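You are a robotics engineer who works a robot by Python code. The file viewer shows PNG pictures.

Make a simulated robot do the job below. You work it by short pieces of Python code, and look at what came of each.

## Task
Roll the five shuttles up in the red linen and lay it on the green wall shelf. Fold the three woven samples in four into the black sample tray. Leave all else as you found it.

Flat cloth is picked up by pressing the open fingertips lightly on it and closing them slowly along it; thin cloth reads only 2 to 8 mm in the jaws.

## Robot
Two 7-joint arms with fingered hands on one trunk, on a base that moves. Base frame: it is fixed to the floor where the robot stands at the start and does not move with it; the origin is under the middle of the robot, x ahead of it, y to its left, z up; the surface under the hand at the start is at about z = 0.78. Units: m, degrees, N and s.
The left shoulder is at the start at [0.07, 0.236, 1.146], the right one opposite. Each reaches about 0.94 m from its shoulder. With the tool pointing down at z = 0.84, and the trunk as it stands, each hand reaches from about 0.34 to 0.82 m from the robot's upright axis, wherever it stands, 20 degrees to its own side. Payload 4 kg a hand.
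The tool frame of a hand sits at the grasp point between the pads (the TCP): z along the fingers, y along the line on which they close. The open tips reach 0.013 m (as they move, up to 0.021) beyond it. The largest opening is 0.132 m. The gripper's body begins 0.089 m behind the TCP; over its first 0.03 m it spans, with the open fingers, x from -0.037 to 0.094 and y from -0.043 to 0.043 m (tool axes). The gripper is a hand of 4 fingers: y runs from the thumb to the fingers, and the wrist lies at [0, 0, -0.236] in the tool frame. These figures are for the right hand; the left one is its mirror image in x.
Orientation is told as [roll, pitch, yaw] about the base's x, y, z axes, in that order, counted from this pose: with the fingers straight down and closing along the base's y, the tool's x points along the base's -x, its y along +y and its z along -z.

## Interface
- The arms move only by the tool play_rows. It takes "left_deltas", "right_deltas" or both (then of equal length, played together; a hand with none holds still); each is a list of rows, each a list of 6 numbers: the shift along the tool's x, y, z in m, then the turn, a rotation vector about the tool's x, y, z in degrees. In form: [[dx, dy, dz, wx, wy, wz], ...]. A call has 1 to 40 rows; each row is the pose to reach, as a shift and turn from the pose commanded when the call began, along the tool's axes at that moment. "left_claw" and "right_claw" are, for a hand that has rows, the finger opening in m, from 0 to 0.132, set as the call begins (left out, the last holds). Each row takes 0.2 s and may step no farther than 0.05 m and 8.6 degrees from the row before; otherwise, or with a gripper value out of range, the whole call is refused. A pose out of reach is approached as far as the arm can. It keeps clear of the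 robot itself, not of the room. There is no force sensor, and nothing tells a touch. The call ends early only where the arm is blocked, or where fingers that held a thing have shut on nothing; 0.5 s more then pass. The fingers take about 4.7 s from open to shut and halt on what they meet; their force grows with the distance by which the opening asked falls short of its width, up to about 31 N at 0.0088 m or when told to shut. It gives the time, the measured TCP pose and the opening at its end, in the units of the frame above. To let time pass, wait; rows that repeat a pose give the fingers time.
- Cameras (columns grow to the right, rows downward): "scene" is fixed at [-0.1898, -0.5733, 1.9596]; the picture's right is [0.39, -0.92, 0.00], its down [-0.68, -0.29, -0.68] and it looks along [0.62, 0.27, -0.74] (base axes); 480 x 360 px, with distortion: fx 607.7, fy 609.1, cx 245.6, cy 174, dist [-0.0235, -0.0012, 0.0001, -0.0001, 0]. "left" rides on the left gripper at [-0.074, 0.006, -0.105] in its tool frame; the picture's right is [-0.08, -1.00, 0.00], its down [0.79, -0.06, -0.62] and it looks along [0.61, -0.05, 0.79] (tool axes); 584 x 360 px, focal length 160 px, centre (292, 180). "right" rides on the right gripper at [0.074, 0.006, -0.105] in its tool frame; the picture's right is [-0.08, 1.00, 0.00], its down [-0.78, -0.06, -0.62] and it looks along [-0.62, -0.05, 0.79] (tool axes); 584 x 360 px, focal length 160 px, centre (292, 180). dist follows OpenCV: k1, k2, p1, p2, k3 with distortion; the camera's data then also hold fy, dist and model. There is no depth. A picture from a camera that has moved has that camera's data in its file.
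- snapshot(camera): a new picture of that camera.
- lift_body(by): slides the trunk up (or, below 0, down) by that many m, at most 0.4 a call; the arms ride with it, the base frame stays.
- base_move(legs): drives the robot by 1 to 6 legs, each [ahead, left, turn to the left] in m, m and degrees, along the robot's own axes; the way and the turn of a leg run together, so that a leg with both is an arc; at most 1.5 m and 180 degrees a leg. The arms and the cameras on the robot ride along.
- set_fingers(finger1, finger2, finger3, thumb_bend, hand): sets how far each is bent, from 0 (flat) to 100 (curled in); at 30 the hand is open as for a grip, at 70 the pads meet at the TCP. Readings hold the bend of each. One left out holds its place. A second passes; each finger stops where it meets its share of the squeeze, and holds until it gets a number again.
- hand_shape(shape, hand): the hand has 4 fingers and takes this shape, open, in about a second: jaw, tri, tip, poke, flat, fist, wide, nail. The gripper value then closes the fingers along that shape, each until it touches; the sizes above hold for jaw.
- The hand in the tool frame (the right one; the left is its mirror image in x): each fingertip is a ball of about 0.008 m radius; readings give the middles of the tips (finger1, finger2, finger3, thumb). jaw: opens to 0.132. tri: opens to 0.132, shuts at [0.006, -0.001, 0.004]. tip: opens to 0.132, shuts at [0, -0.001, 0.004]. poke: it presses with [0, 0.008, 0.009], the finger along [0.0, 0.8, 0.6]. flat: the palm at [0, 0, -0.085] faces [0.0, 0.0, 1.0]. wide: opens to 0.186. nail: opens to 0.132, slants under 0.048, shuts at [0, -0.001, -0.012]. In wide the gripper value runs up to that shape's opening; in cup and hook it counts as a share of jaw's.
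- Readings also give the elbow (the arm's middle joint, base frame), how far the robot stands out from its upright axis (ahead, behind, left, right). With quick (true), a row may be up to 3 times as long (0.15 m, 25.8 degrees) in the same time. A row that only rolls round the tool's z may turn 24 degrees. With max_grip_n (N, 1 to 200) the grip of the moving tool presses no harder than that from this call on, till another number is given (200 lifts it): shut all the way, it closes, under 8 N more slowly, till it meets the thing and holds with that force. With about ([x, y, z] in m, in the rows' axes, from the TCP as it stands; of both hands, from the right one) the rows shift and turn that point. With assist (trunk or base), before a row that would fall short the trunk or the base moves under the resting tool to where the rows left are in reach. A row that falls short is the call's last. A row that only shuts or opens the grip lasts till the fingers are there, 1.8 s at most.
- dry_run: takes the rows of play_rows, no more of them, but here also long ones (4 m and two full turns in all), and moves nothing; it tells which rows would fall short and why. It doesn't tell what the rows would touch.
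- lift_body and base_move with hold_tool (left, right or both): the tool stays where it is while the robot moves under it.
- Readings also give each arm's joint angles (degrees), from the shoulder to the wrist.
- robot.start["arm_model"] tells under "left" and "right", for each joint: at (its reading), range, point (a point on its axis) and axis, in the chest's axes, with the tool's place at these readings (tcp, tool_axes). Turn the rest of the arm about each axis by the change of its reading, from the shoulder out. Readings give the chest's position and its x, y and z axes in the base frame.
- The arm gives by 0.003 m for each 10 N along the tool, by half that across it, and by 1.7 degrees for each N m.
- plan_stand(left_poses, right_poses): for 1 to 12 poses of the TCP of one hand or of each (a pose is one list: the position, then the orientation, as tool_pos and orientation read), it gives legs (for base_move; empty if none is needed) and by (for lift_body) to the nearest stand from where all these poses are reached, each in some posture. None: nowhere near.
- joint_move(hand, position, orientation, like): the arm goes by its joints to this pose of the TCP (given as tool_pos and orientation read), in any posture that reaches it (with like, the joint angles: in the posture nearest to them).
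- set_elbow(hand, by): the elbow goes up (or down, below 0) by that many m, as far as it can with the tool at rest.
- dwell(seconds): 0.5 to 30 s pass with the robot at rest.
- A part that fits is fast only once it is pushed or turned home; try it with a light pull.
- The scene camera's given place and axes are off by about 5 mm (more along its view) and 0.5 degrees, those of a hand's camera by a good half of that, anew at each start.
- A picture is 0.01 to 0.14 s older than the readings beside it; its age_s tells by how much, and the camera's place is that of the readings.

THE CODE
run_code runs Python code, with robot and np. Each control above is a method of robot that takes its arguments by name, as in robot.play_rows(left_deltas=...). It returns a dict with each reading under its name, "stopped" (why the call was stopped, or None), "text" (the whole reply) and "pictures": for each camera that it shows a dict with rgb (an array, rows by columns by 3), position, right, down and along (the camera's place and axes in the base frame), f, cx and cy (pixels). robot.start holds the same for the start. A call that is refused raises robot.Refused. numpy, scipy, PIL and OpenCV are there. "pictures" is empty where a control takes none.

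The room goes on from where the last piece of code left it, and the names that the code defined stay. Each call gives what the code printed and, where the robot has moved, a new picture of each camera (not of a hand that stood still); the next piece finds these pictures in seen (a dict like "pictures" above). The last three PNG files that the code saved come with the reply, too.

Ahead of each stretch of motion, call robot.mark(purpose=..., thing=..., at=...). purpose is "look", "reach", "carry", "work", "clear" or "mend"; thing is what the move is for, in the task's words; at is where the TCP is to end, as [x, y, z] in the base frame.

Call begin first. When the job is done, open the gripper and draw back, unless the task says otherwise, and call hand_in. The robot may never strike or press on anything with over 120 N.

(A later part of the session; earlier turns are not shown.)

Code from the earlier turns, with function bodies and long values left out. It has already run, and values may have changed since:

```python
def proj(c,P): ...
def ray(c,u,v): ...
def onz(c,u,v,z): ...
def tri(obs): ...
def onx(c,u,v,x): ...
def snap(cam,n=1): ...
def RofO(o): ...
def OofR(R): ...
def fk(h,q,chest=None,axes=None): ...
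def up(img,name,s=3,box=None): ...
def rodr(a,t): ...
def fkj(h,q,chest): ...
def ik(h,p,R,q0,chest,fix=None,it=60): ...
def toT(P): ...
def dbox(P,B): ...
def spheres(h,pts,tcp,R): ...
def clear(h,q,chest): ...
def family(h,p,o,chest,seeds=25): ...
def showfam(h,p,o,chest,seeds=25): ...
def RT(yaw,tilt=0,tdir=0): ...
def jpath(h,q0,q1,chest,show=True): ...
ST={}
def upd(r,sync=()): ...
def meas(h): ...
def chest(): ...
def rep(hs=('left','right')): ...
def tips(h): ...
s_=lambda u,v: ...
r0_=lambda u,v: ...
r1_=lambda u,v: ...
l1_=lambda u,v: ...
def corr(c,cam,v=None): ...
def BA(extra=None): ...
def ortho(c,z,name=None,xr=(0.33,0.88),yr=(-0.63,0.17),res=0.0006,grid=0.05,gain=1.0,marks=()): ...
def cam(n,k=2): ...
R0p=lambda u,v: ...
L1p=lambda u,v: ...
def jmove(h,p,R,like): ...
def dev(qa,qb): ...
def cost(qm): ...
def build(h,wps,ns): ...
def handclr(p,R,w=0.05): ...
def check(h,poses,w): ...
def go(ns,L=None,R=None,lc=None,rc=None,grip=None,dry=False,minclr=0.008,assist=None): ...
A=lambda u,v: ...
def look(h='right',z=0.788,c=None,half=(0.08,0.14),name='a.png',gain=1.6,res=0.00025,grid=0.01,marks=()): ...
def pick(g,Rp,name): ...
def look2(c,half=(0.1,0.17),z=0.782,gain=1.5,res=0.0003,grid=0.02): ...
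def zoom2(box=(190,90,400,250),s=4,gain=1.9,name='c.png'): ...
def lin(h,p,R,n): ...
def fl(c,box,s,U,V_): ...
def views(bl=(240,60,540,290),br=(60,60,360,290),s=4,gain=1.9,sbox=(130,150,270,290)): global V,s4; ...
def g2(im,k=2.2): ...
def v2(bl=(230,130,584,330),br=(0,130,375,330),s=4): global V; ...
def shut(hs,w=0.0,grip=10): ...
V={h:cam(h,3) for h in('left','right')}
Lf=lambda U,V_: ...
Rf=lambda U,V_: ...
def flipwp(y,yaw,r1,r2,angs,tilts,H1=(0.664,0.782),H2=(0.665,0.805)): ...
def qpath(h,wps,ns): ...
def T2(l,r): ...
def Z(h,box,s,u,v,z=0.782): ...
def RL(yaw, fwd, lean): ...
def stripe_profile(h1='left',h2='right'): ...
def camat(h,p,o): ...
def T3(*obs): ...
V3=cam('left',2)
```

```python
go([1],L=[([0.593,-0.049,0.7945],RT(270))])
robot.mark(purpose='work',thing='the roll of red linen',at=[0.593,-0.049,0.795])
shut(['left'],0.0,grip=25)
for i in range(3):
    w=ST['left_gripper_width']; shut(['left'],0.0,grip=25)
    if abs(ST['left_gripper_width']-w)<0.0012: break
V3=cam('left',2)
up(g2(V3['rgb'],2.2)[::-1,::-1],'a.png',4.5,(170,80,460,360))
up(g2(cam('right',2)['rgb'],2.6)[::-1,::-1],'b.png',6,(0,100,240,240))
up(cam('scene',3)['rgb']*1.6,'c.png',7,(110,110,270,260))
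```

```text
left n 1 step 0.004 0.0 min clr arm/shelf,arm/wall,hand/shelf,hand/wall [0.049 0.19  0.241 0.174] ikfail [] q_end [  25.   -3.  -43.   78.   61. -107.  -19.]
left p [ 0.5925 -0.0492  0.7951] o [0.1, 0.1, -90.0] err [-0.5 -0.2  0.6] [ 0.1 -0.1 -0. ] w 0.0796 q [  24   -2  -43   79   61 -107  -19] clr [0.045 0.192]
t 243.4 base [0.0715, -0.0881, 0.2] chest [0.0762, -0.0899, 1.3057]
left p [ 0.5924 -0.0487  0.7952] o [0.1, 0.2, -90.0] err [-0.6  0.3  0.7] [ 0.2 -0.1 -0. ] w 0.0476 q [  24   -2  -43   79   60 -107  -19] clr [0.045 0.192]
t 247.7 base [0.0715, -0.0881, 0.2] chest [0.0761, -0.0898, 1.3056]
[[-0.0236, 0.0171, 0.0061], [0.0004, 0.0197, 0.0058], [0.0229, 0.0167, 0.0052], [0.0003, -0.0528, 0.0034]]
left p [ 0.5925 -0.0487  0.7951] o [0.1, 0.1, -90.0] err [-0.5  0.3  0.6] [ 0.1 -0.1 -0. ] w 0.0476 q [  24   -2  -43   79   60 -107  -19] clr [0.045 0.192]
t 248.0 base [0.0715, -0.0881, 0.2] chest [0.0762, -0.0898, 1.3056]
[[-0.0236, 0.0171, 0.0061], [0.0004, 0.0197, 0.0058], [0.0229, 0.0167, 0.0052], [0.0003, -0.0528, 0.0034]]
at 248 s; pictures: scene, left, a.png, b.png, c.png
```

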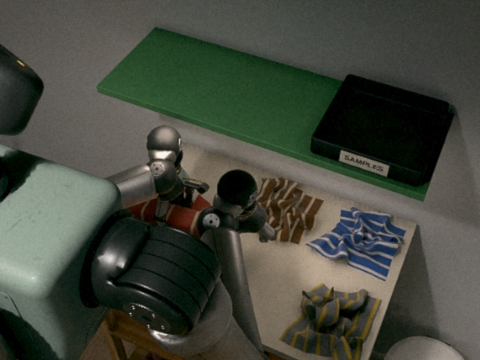

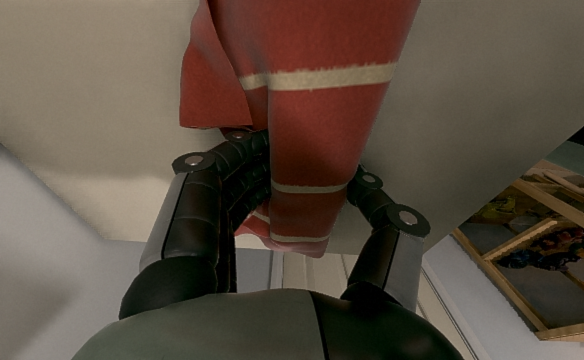

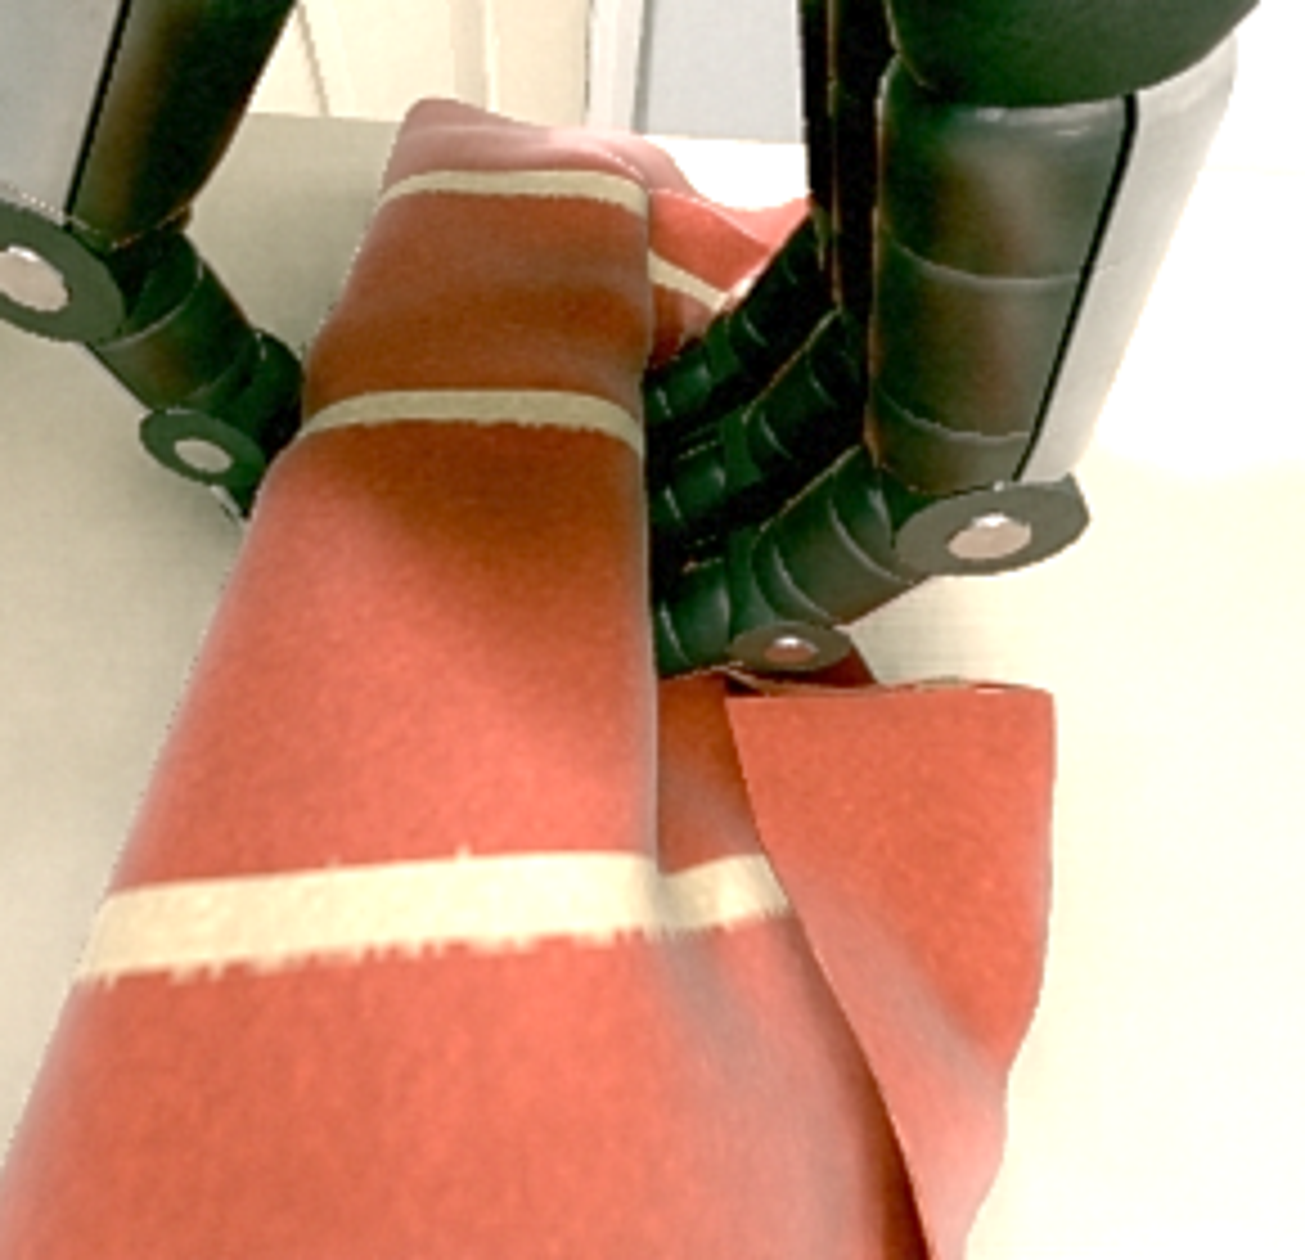

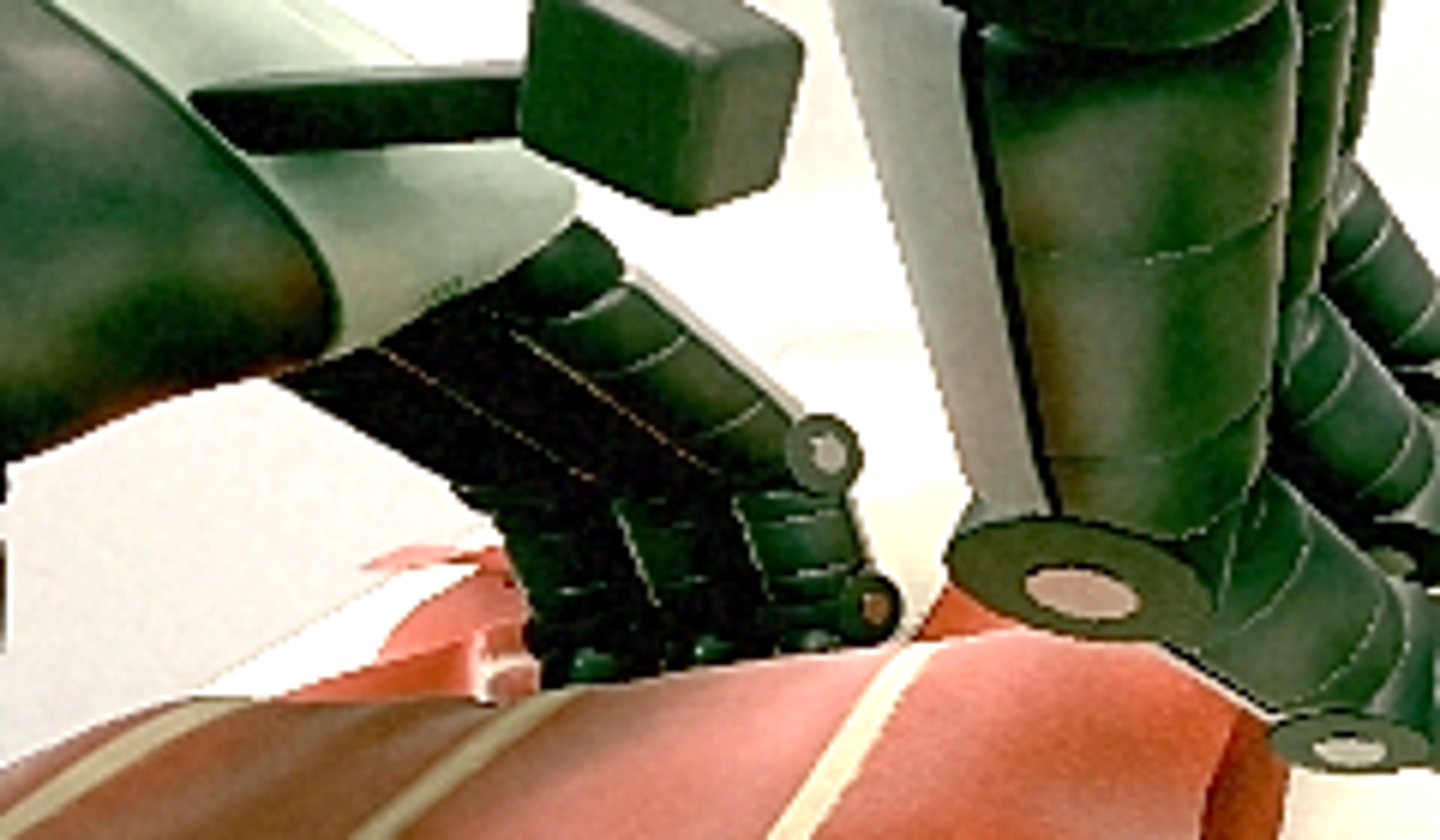

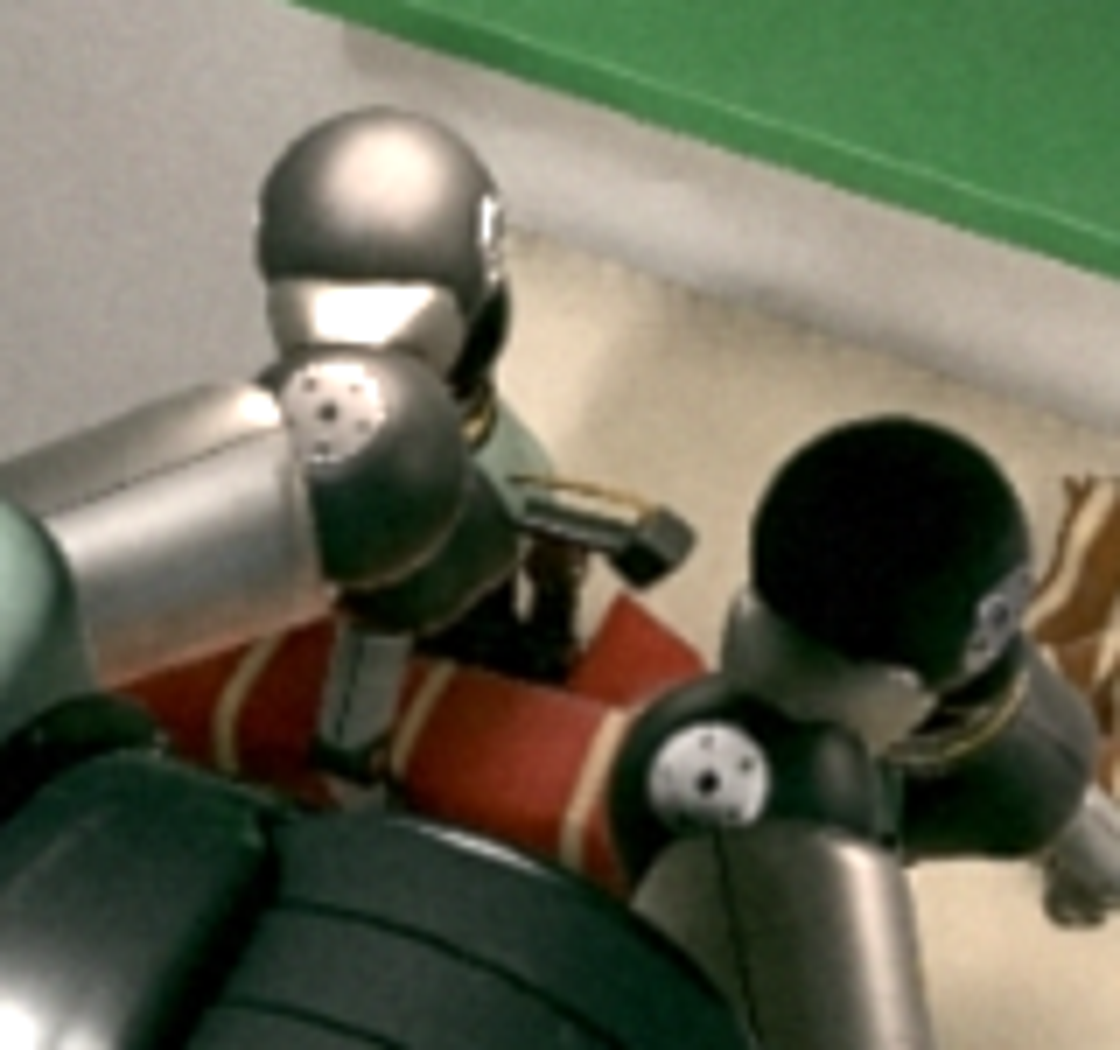

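```python
robot.mark(purpose='carry',thing='the roll of red linen',at=[0.59,-0.049,0.825])
go([1]*10,L=lin('left',[0.593,-0.049,0.8065],RT(270),10))
print(ST['left_fingertips'])
V3=cam('left',1)
up(g2(V3['rgb'],2.2)[::-1,::-1],'a.png',4.5,(170,80,460,360))
up(g2(cam('right',1)['rgb'],2.6)[::-1,::-1],'b.png',5,(0,120,290,300))
```

```text
left n 10 step 0.001 0.0 min clr arm/shelf,arm/wall,hand/shelf,hand/wall [0.037 0.19  0.229 0.188] ikfail [] q_end [  26.   -1.  -44.   80.   60. -109.  -17.]
left p [ 0.5934 -0.0489  0.8064] o [0.1, -0.1, -90.0] err [ 0.4  0.1 -0.1] [-0.1 -0.1  0. ] w 0.0151 q [  25   -1  -44   80   60 -109  -18] clr [0.033 0.191]
t 250.7 base [0.0715, -0.0881, 0.2] chest [0.0763, -0.0898, 1.3057]
[[-0.0225, -0.0012, 0.0038], [-0.0009, 0.0007, 0.0057], [0.0227, 0.0021, 0.0048], [0.0002, -0.0276, 0.0021]]
at 251 s; pictures: scene, left, a.png, b.png
```

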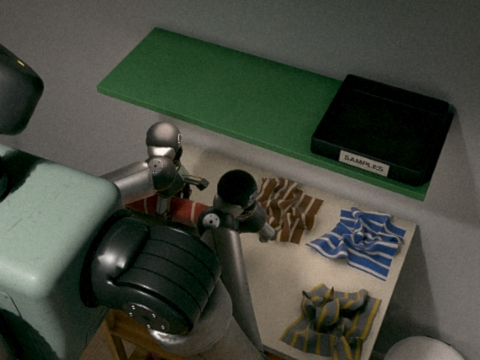

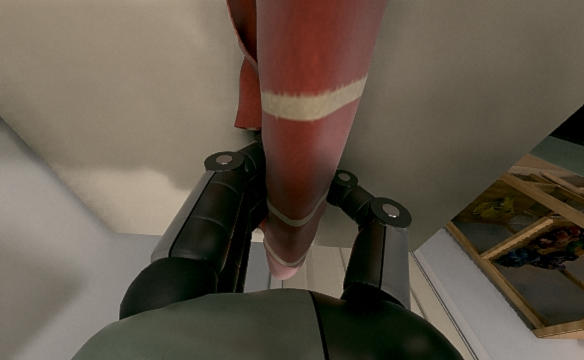

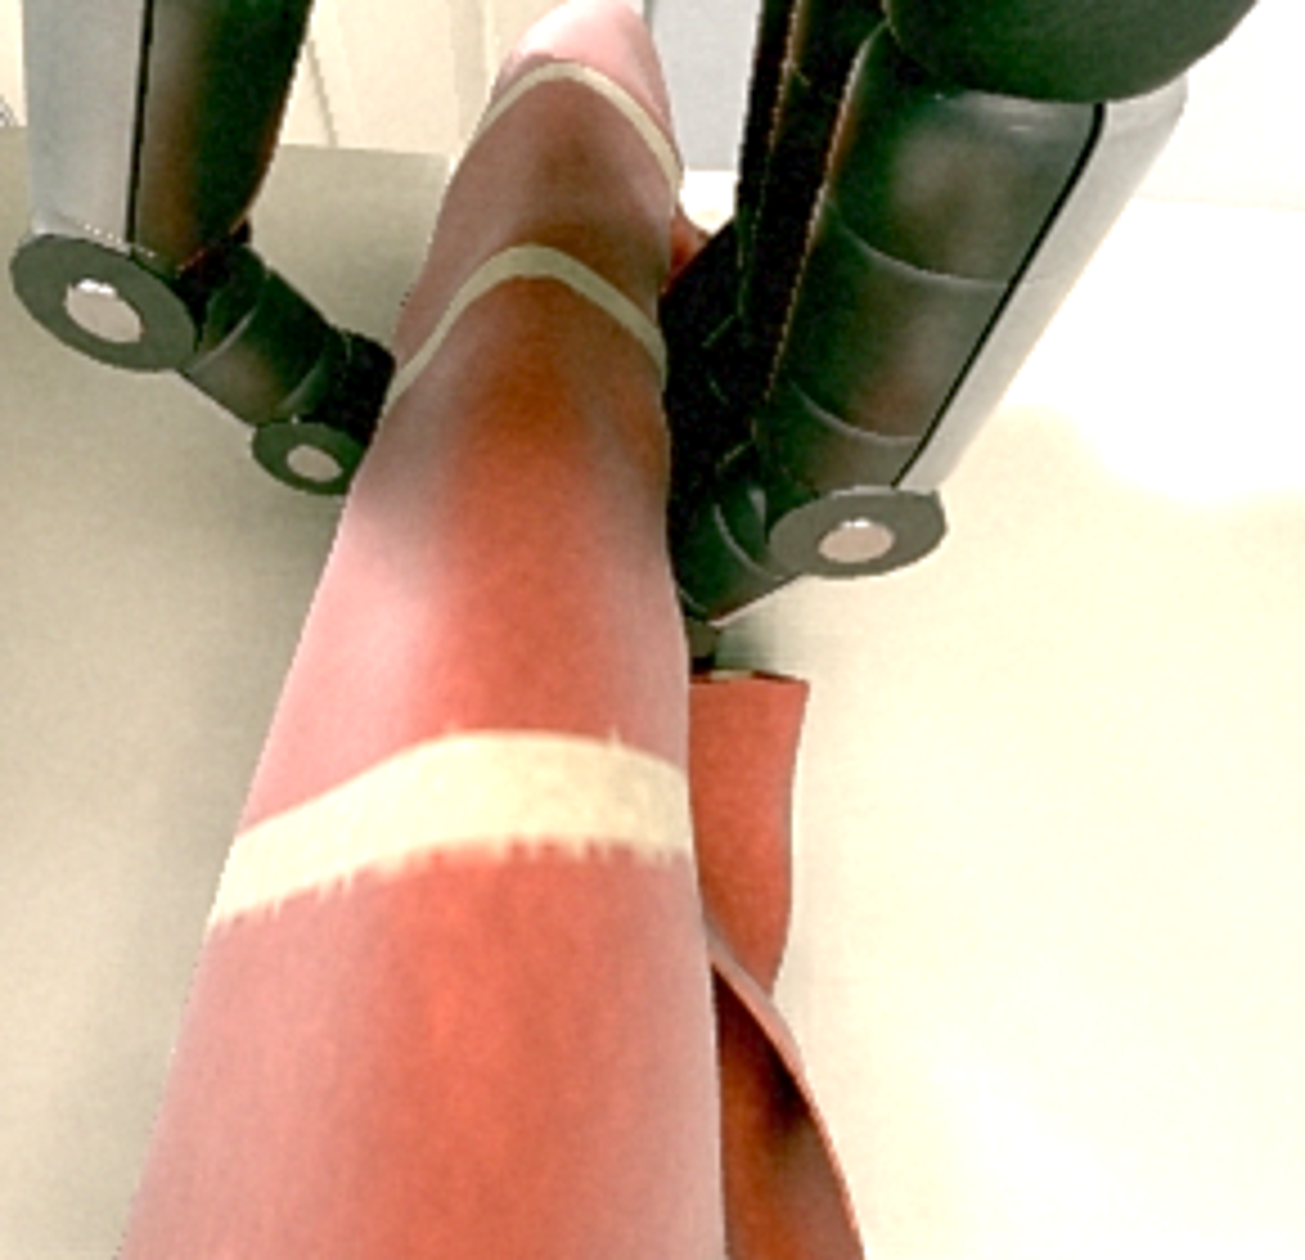

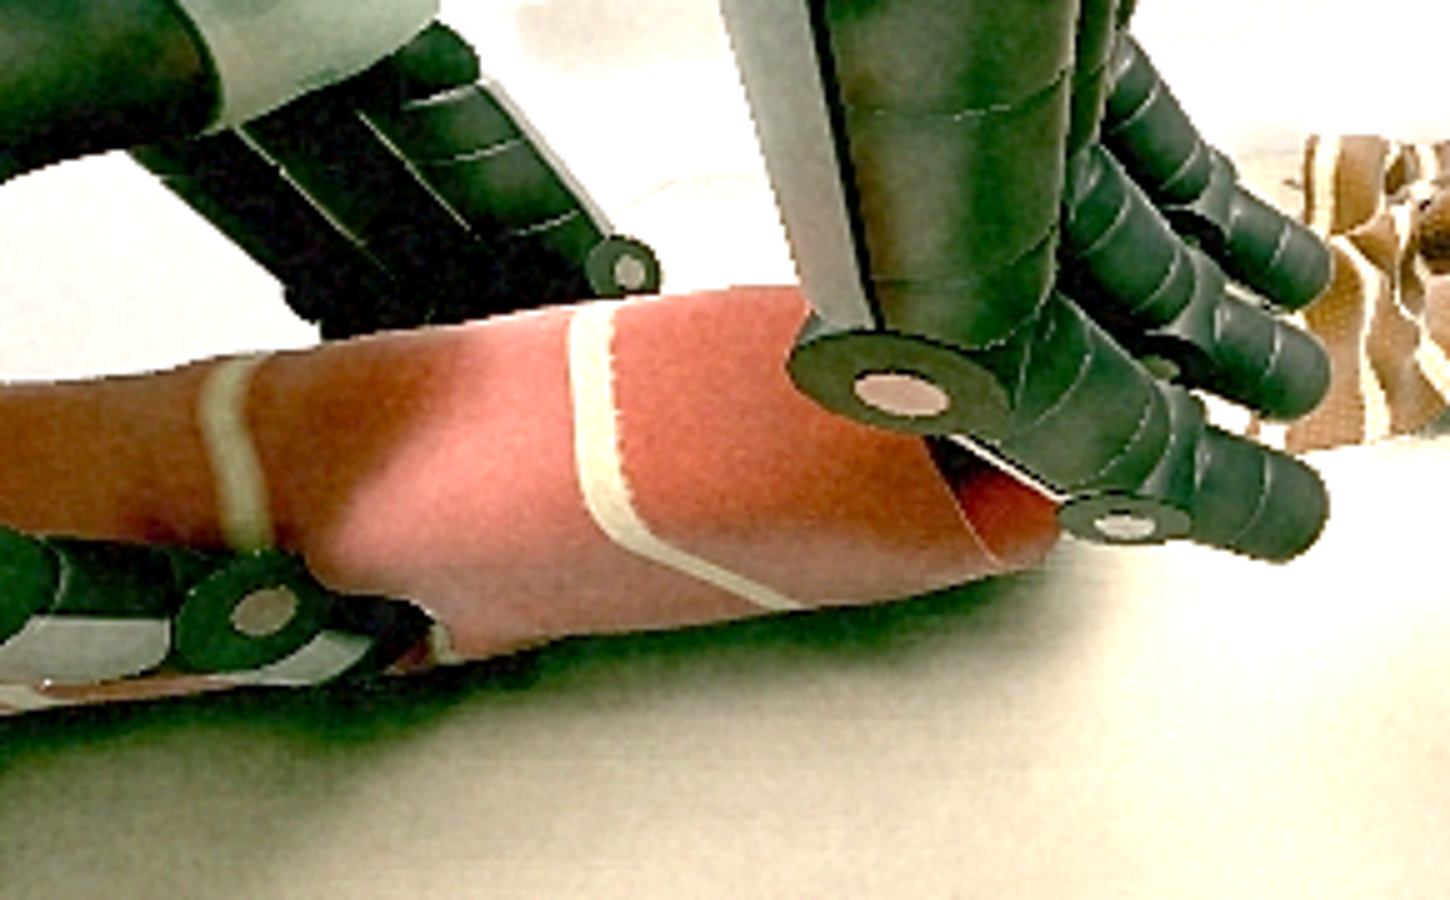

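```python
robot.mark(purpose='carry',thing='the roll of red linen',at=[0.55,-0.04,0.885])
go([3,6],L=[([0.589,-0.048,0.822],RT(270,3)),([0.55,-0.04,0.885],RT(270,16))])
print(ST['left_fingertips'])
v2(bl=(120,60,500,360),br=(0,60,300,330),s=3.8)
up(cam('scene',3)['rgb']*1.6,'c.png',7,(100,110,260,260))
```

```text
left n 9 step 0.017 2.9 min clr arm/shelf,arm/wall,hand/shelf,hand/wall [0.018 0.192 0.142 0.189] ikfail [] q_end [  30.   17.  -66.  111.   63. -113.    5.]
left p [ 0.5495 -0.0399  0.8848] o [15.9, -0.1, -90.0] err [-0.5  0.1 -0.2] [-0.1  0.1 -0. ] w 0.0141 q [  29   17  -65  111   61 -112    5] clr [0.061 0.26 ]
t 253.7 base [0.0715, -0.0881, 0.2] chest [0.076, -0.0891, 1.3054]
[[-0.0225, -0.0012, 0.0038], [-0.0004, -0.0007, 0.003], [0.023, -0.0006, 0.0052], [0.0002, -0.0276, 0.0021]]
at 255 s; pictures: scene, left, a.png, b.png, c.png
```

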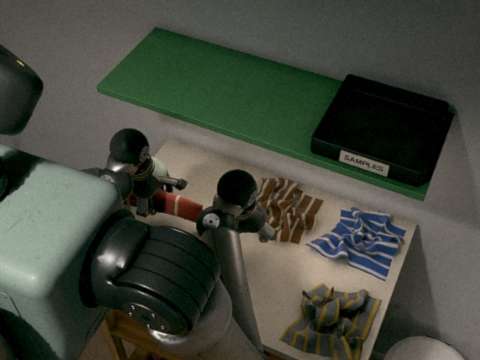

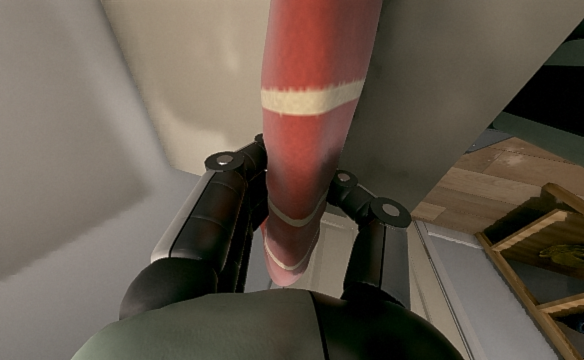

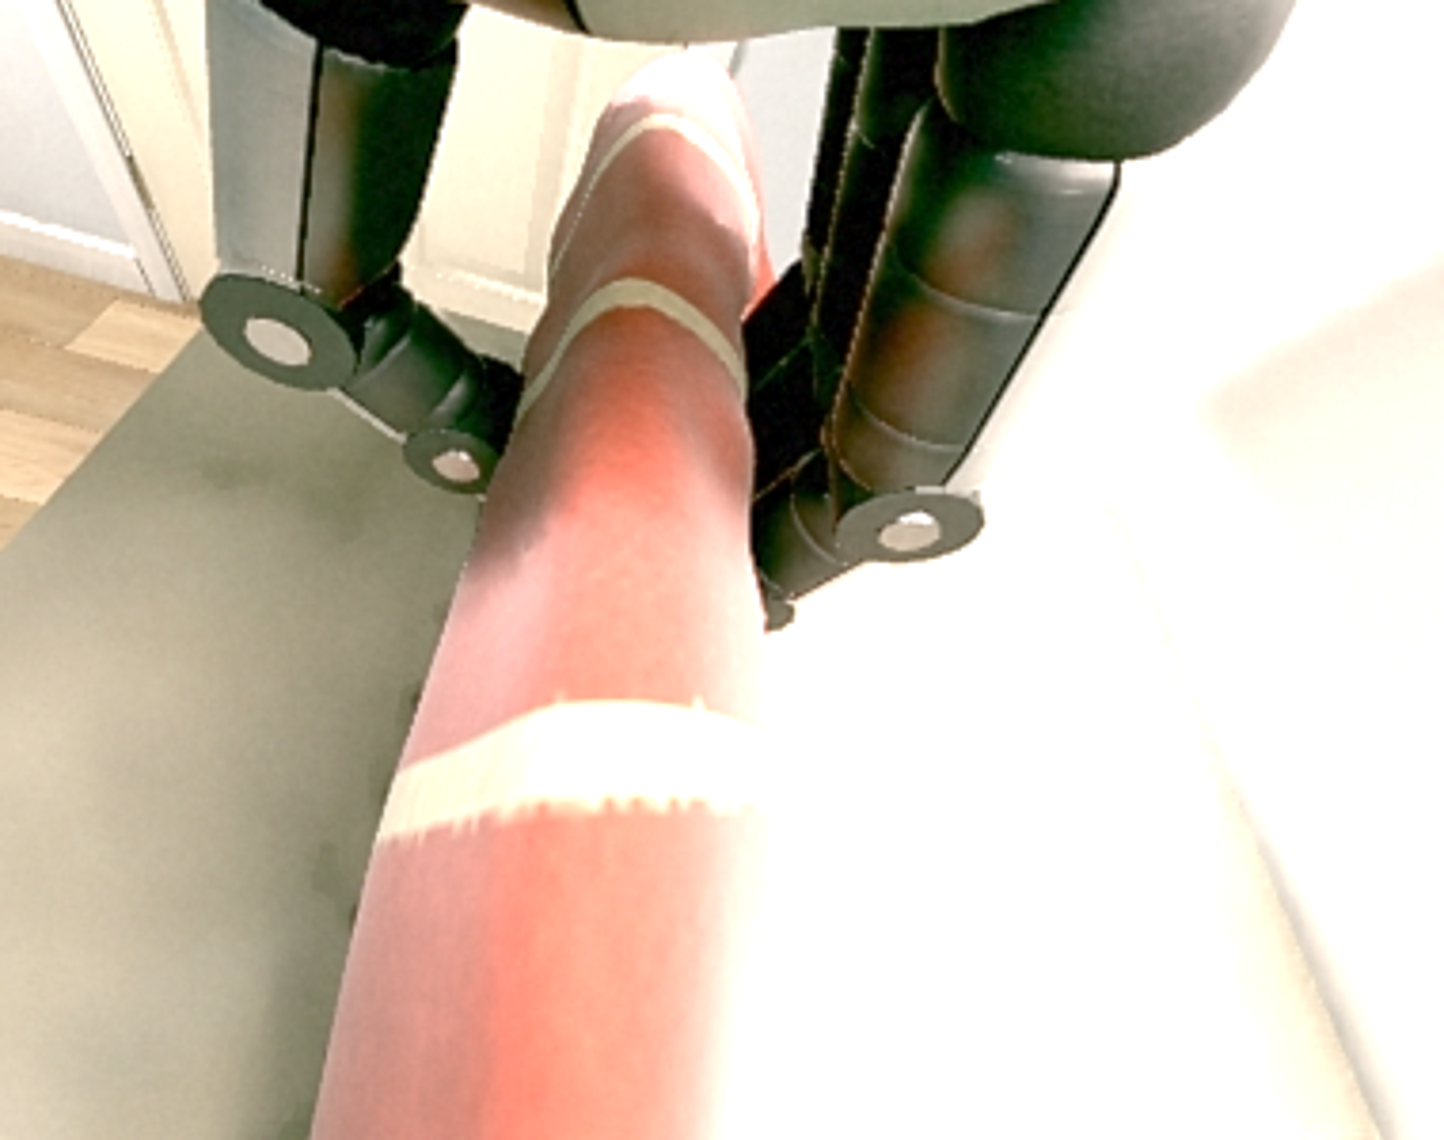

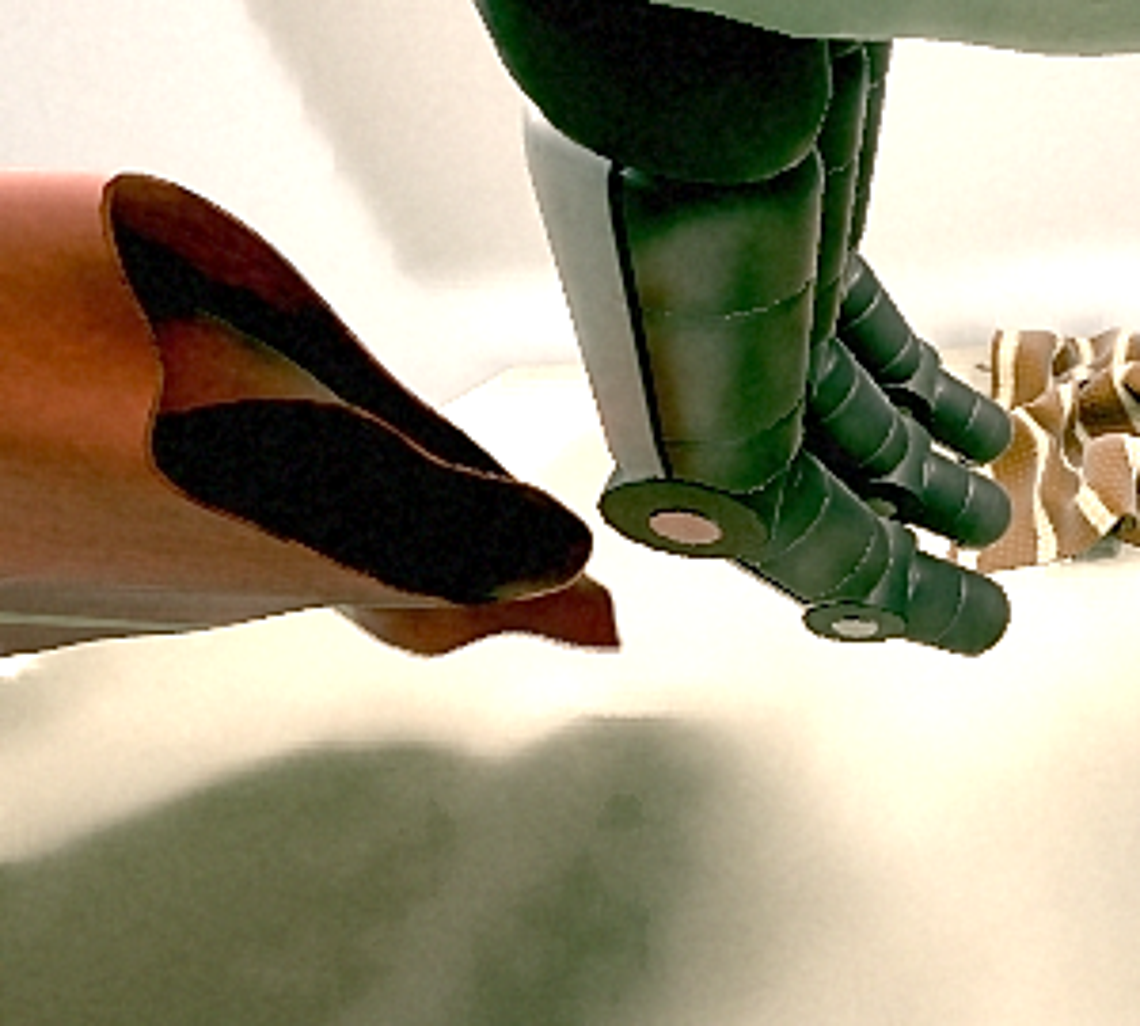

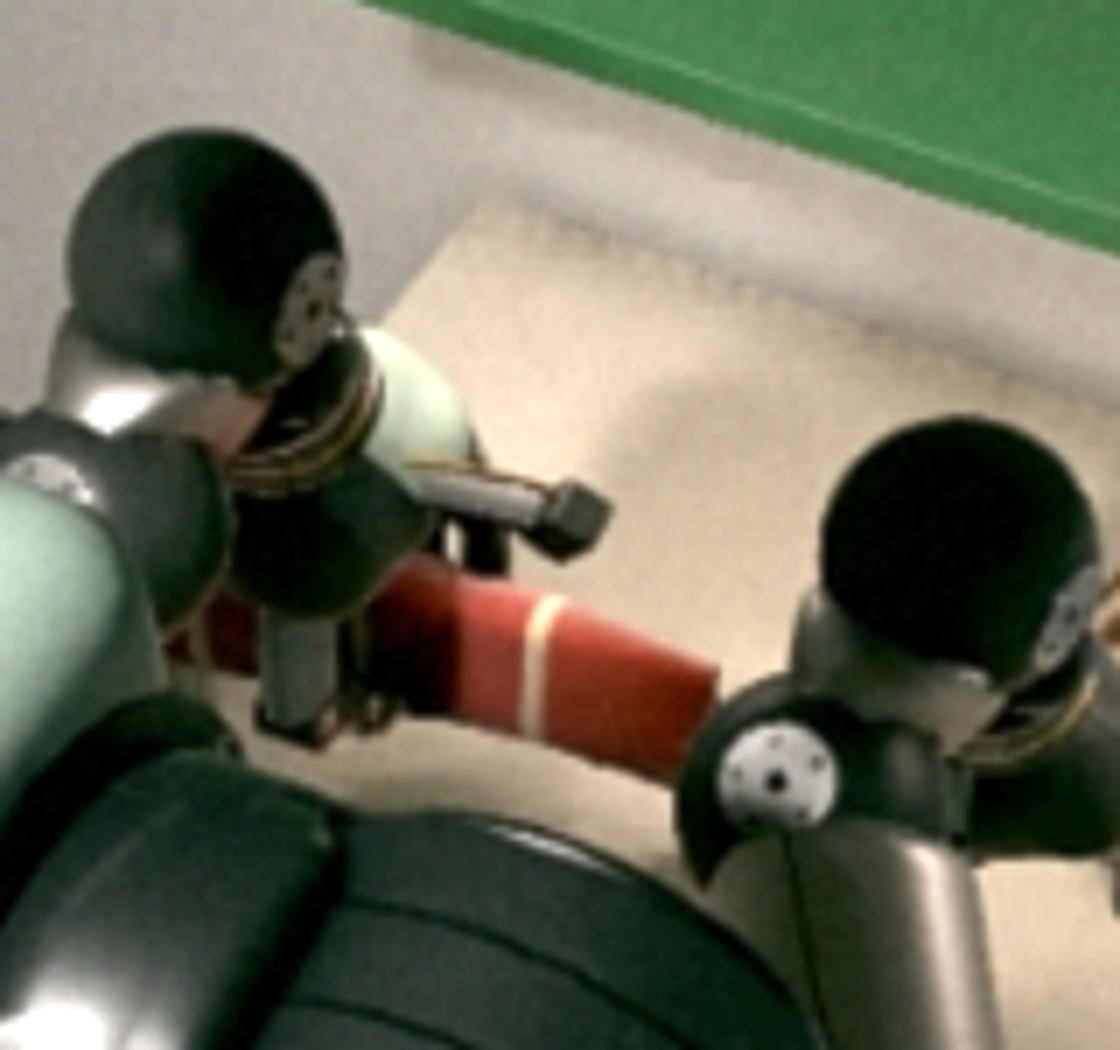

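```python
Vr=cam('right',6)
up(255*np.clip(Vr['rgb']/255*4.5,0,1)[::-1,::-1]**0.6,'a.png',7,(0,90,200,260))
print(Vr['position'])
```

```text
[ 0.45884403 -0.26551701  0.9397163 ]
at 258 s; pictures: a.png
```

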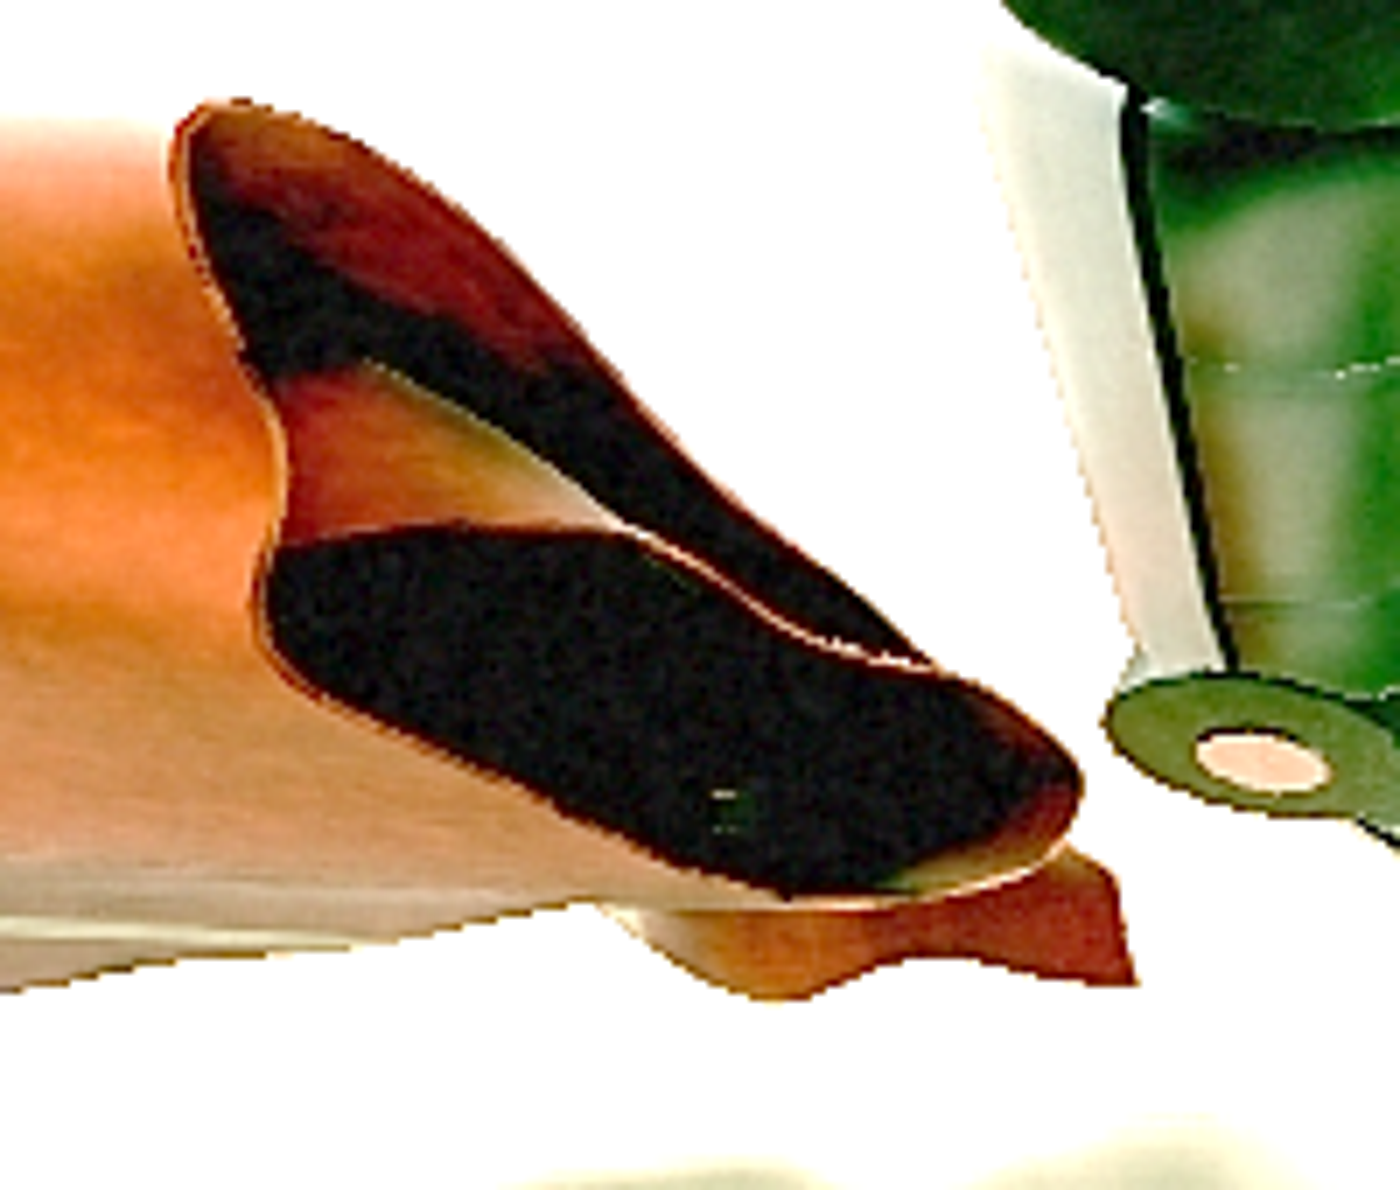

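```python
robot.mark(purpose='carry',thing='the roll of red linen',at=[0.47,-0.15,1.04])
upd(robot.base_move(legs=[[-0.08,-0.11,0]]),sync=('left','right')); rep()
upd(robot.lift_body(by=0.155),sync=('left','right')); rep()
print(ST['left_fingertips'])
up(cam('scene',2)['rgb']*1.5,'c.png',3)
```

```text
left p [ 0.4699 -0.1528  0.8849] o [16.0, -0.1, -90.2] err [0. 0. 0.] [0. 0. 0.] w 0.014 q [  29   17  -65  111   61 -112    5] clr [0.134 0.336]
right p [ 0.4789 -0.3824  0.8601] o [-0.1, -16.9, -0.2] err [0. 0. 0.] [0. 0. 0.] w 0.0383 q [   5   17  -30  118   45 -102 -100] clr [0.128 0.32 ]
t 260.2 base [-0.007, -0.2013, 0.2] chest [-0.0044, -0.201, 1.3054]
left p [ 0.4703 -0.1523  1.039 ] o [16.0, -0.1, -90.2] err [0. 0. 0.] [0. 0. 0.] w 0.014 q [  28   17  -65  111   61 -112    5] clr [0.097 0.336]
right p [ 0.4791 -0.382   1.0147] o [-0.1, -16.9, -0.2] err [0. 0. 0.] [0. 0. 0.] w 0.0383 q [   5   17  -30  118   44 -102 -100] clr [0.082 0.32 ]
t 262.8 base [-0.007, -0.2012, 0.2] chest [-0.004, -0.2008, 1.4597]
[[-0.0225, -0.0012, 0.0038], [-0.0004, -0.0007, 0.003], [0.023, -0.0006, 0.0052], [0.0002, -0.0276, 0.0021]]
at 263 s; pictures: scene, right, left, c.png
```

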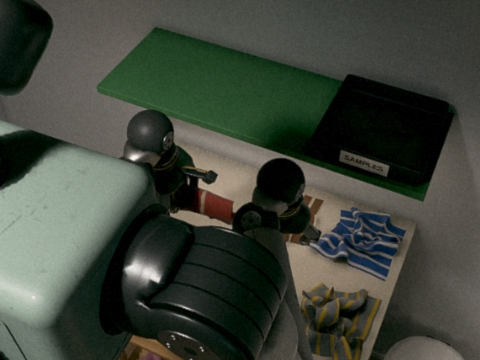

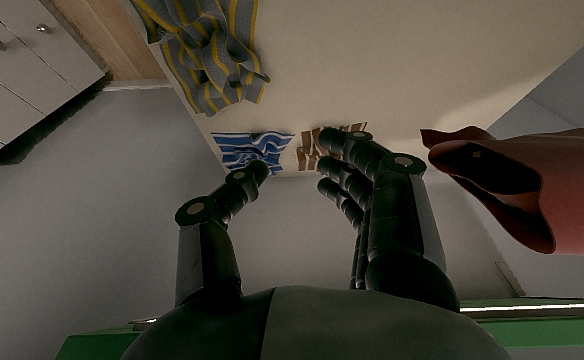

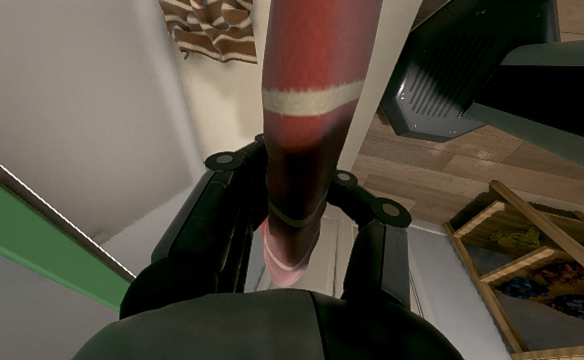

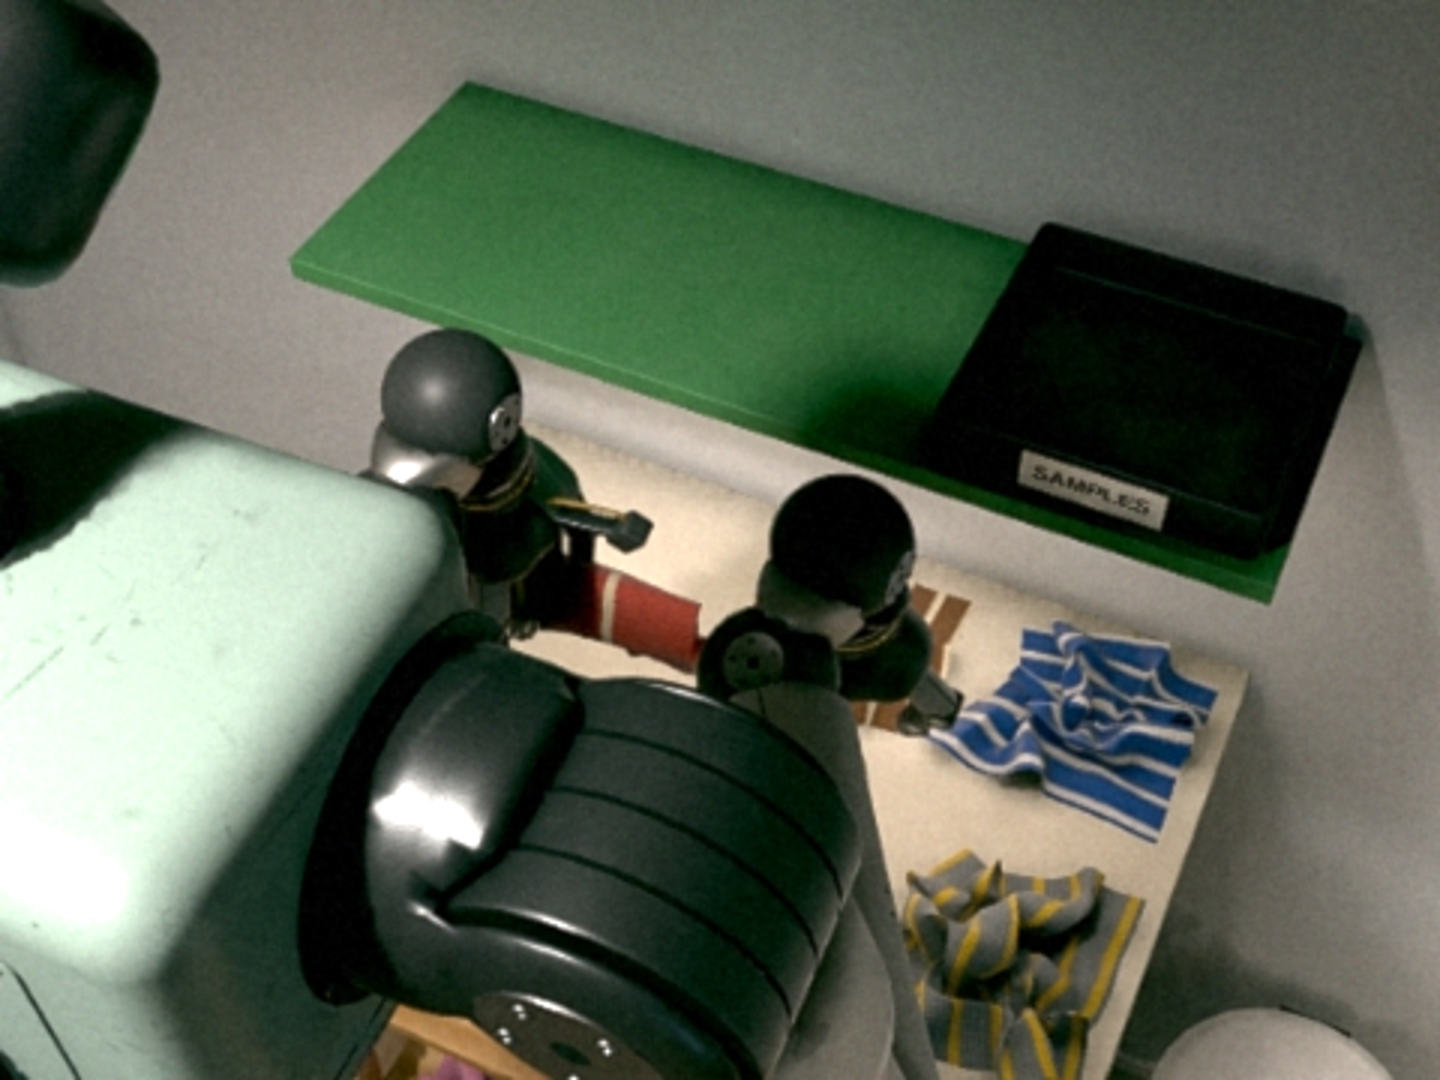

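```python
rep()
L=[([0.49,-0.135,1.12],RT(270,29)),([0.53,-0.115,1.205],RT(270,38)),([0.60,-0.105,1.205],RT(270,28))]
ns=[4,4,4]
go(ns,L=L,dry=True); qpath('left',L,ns)
L2=L+[([0.655,-0.105,1.178],RT(270,14)),([0.70,-0.105,1.162],RT(270,4))]
go(ns+[3,3],L=L2,dry=True)
```

```text
left p [ 0.4703 -0.1523  1.039 ] o [16.0, -0.1, -90.2] err [0. 0. 0.] [0. 0. 0.] w 0.014 q [  28   17  -65  111   61 -112    5] clr [0.097 0.336]
right p [ 0.4791 -0.382   1.0147] o [-0.1, -16.9, -0.2] err [0. 0. 0.] [0. 0. 0.] w 0.0383 q [   5   17  -30  118   44 -102 -100] clr [0.082 0.32 ]
t 262.8 base [-0.007, -0.2012, 0.2] chest [-0.004, -0.2008, 1.4597]
  left n 12 step 0.030 4.3 min clr arm/shelf,arm/wall,hand/shelf,hand/wall [0.095 0.223 0.038 0.198] ikfail [] q_end [  35.   10.  -36.  110.   31. -114.    7.]
[  30.   18.  -66.  113.   61. -112.    7.] elbow [0.24 0.12 1.17] wrist [ 0.4  -0.15  1.27] [0.095 0.335] True
[  32.   21.  -68.  117.   59. -111.   11.] elbow [0.25 0.13 1.18] wrist [ 0.39 -0.15  1.29] [0.096 0.335] True
[  36.   24.  -71.  121.   58. -111.   15.] elbow [0.27 0.15 1.2 ] wrist [ 0.38 -0.14  1.31] [0.1   0.335] True
[  39.   26.  -72.  124.   56. -111.   19.] elbow [0.28 0.16 1.21] wrist [ 0.38 -0.13  1.33] [0.105 0.334] True
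[  42.   27.  -73.  126.   55. -111.   21.] elbow [0.29 0.17 1.22] wrist [ 0.37 -0.13  1.35] [0.112 0.33 ] True
[  45.   28.  -72.  128.   54. -112.   22.] elbow [0.3  0.17 1.24] wrist [ 0.37 -0.12  1.37] [0.122 0.325] True
[  46.   29.  -71.  129.   53. -113.   21.] elbow [0.3  0.18 1.25] wrist [ 0.38 -0.12  1.38] [0.13  0.317] True
[  47.   28.  -69.  128.   54. -113.   19.] elbow [0.3  0.18 1.25] wrist [ 0.38 -0.11  1.39] [0.129 0.306] True
[  45.   26.  -65.  124.   56. -113.   12.] elbow [0.31 0.16 1.24] wrist [ 0.41 -0.11  1.4 ] [0.118 0.286] True
[  40.   20.  -53.  118.   49. -114.    7.] elbow [0.3  0.13 1.21] wrist [ 0.44 -0.11  1.4 ] [0.107 0.259] True
[  36.   13.  -41.  113.   37. -114.    6.] elbow [0.29 0.09 1.2 ] wrist [ 0.47 -0.11  1.41] [0.101 0.234] True
[  35.   10.  -36.  110.   31. -114.    7.] elbow [0.29 0.07 1.19] wrist [ 0.49 -0.1   1.41] [0.099 0.223] True
  left n 18 step 0.030 5.1 min clr arm/shelf,arm/wall,hand/shelf,hand/wall [0.064 0.088 0.002 0.082] ikfail [13, 14] q_end [  52.  -10.   -9.   62.    0. -111.   13.]
at 266 s; pictures: scene
```

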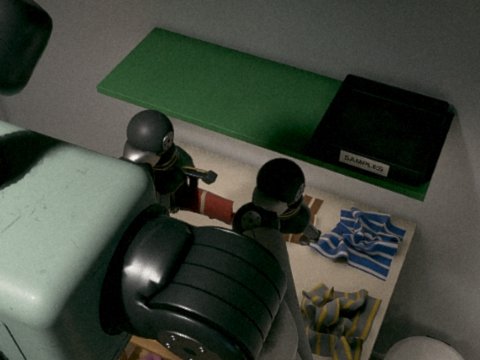

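```python
L=[([0.49,-0.135,1.12],RT(270,30)),([0.53,-0.115,1.20],RT(270,39)),([0.595,-0.107,1.195],RT(270,30)),([0.65,-0.105,1.174],RT(270,18)),([0.705,-0.105,1.166],RT(270,6))]
ns=[4,4,3,3,4]
if go(ns,L=L,dry=True,minclr=0.004):
    robot.mark(purpose='carry',thing='the roll of red linen',at=[0.705,-0.105,1.166])
    go(ns,L=L,minclr=0.004)
    print(ST['left_fingertips'])
    V['left']=cam('left',1); up(g2(V['left']['rgb'],2.2)[::-1,::-1],'a.png',3.8,(120,60,500,360))
    up(cam('scene',3)['rgb']*1.6,'c.png',6,(110,0,330,170))
```

```text
left n 18 step 0.028 4.6 min clr arm/shelf,arm/wall,hand/shelf,hand/wall [0.068 0.086 0.006 0.078] ikfail [] q_end [  55.   -7.  -21.   59.   33. -111.  -12.]
  left n 18 step 0.028 4.6 min clr arm/shelf,arm/wall,hand/shelf,hand/wall [0.068 0.086 0.006 0.078] ikfail [] q_end [  55.   -7.  -21.   59.   33. -111.  -12.]
left p [ 0.7045 -0.1061  1.1678] o [6.0, -0.2, -90.0] err [-0.5 -1.1  1.8] [-0.2 -0.   0. ] w 0.014 q [  56   -7  -24   59   41 -112  -18] clr [0.074 0.089]
t 272.1 base [-0.007, -0.2012, 0.2] chest [-0.0036, -0.2013, 1.4609]
[[-0.0229, -0.0025, 0.0042], [-0.0004, -0.0007, 0.003], [0.023, -0.0006, 0.0052], [0.0002, -0.0276, 0.0021]]
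at 274 s; pictures: scene, left, a.png, c.png
```

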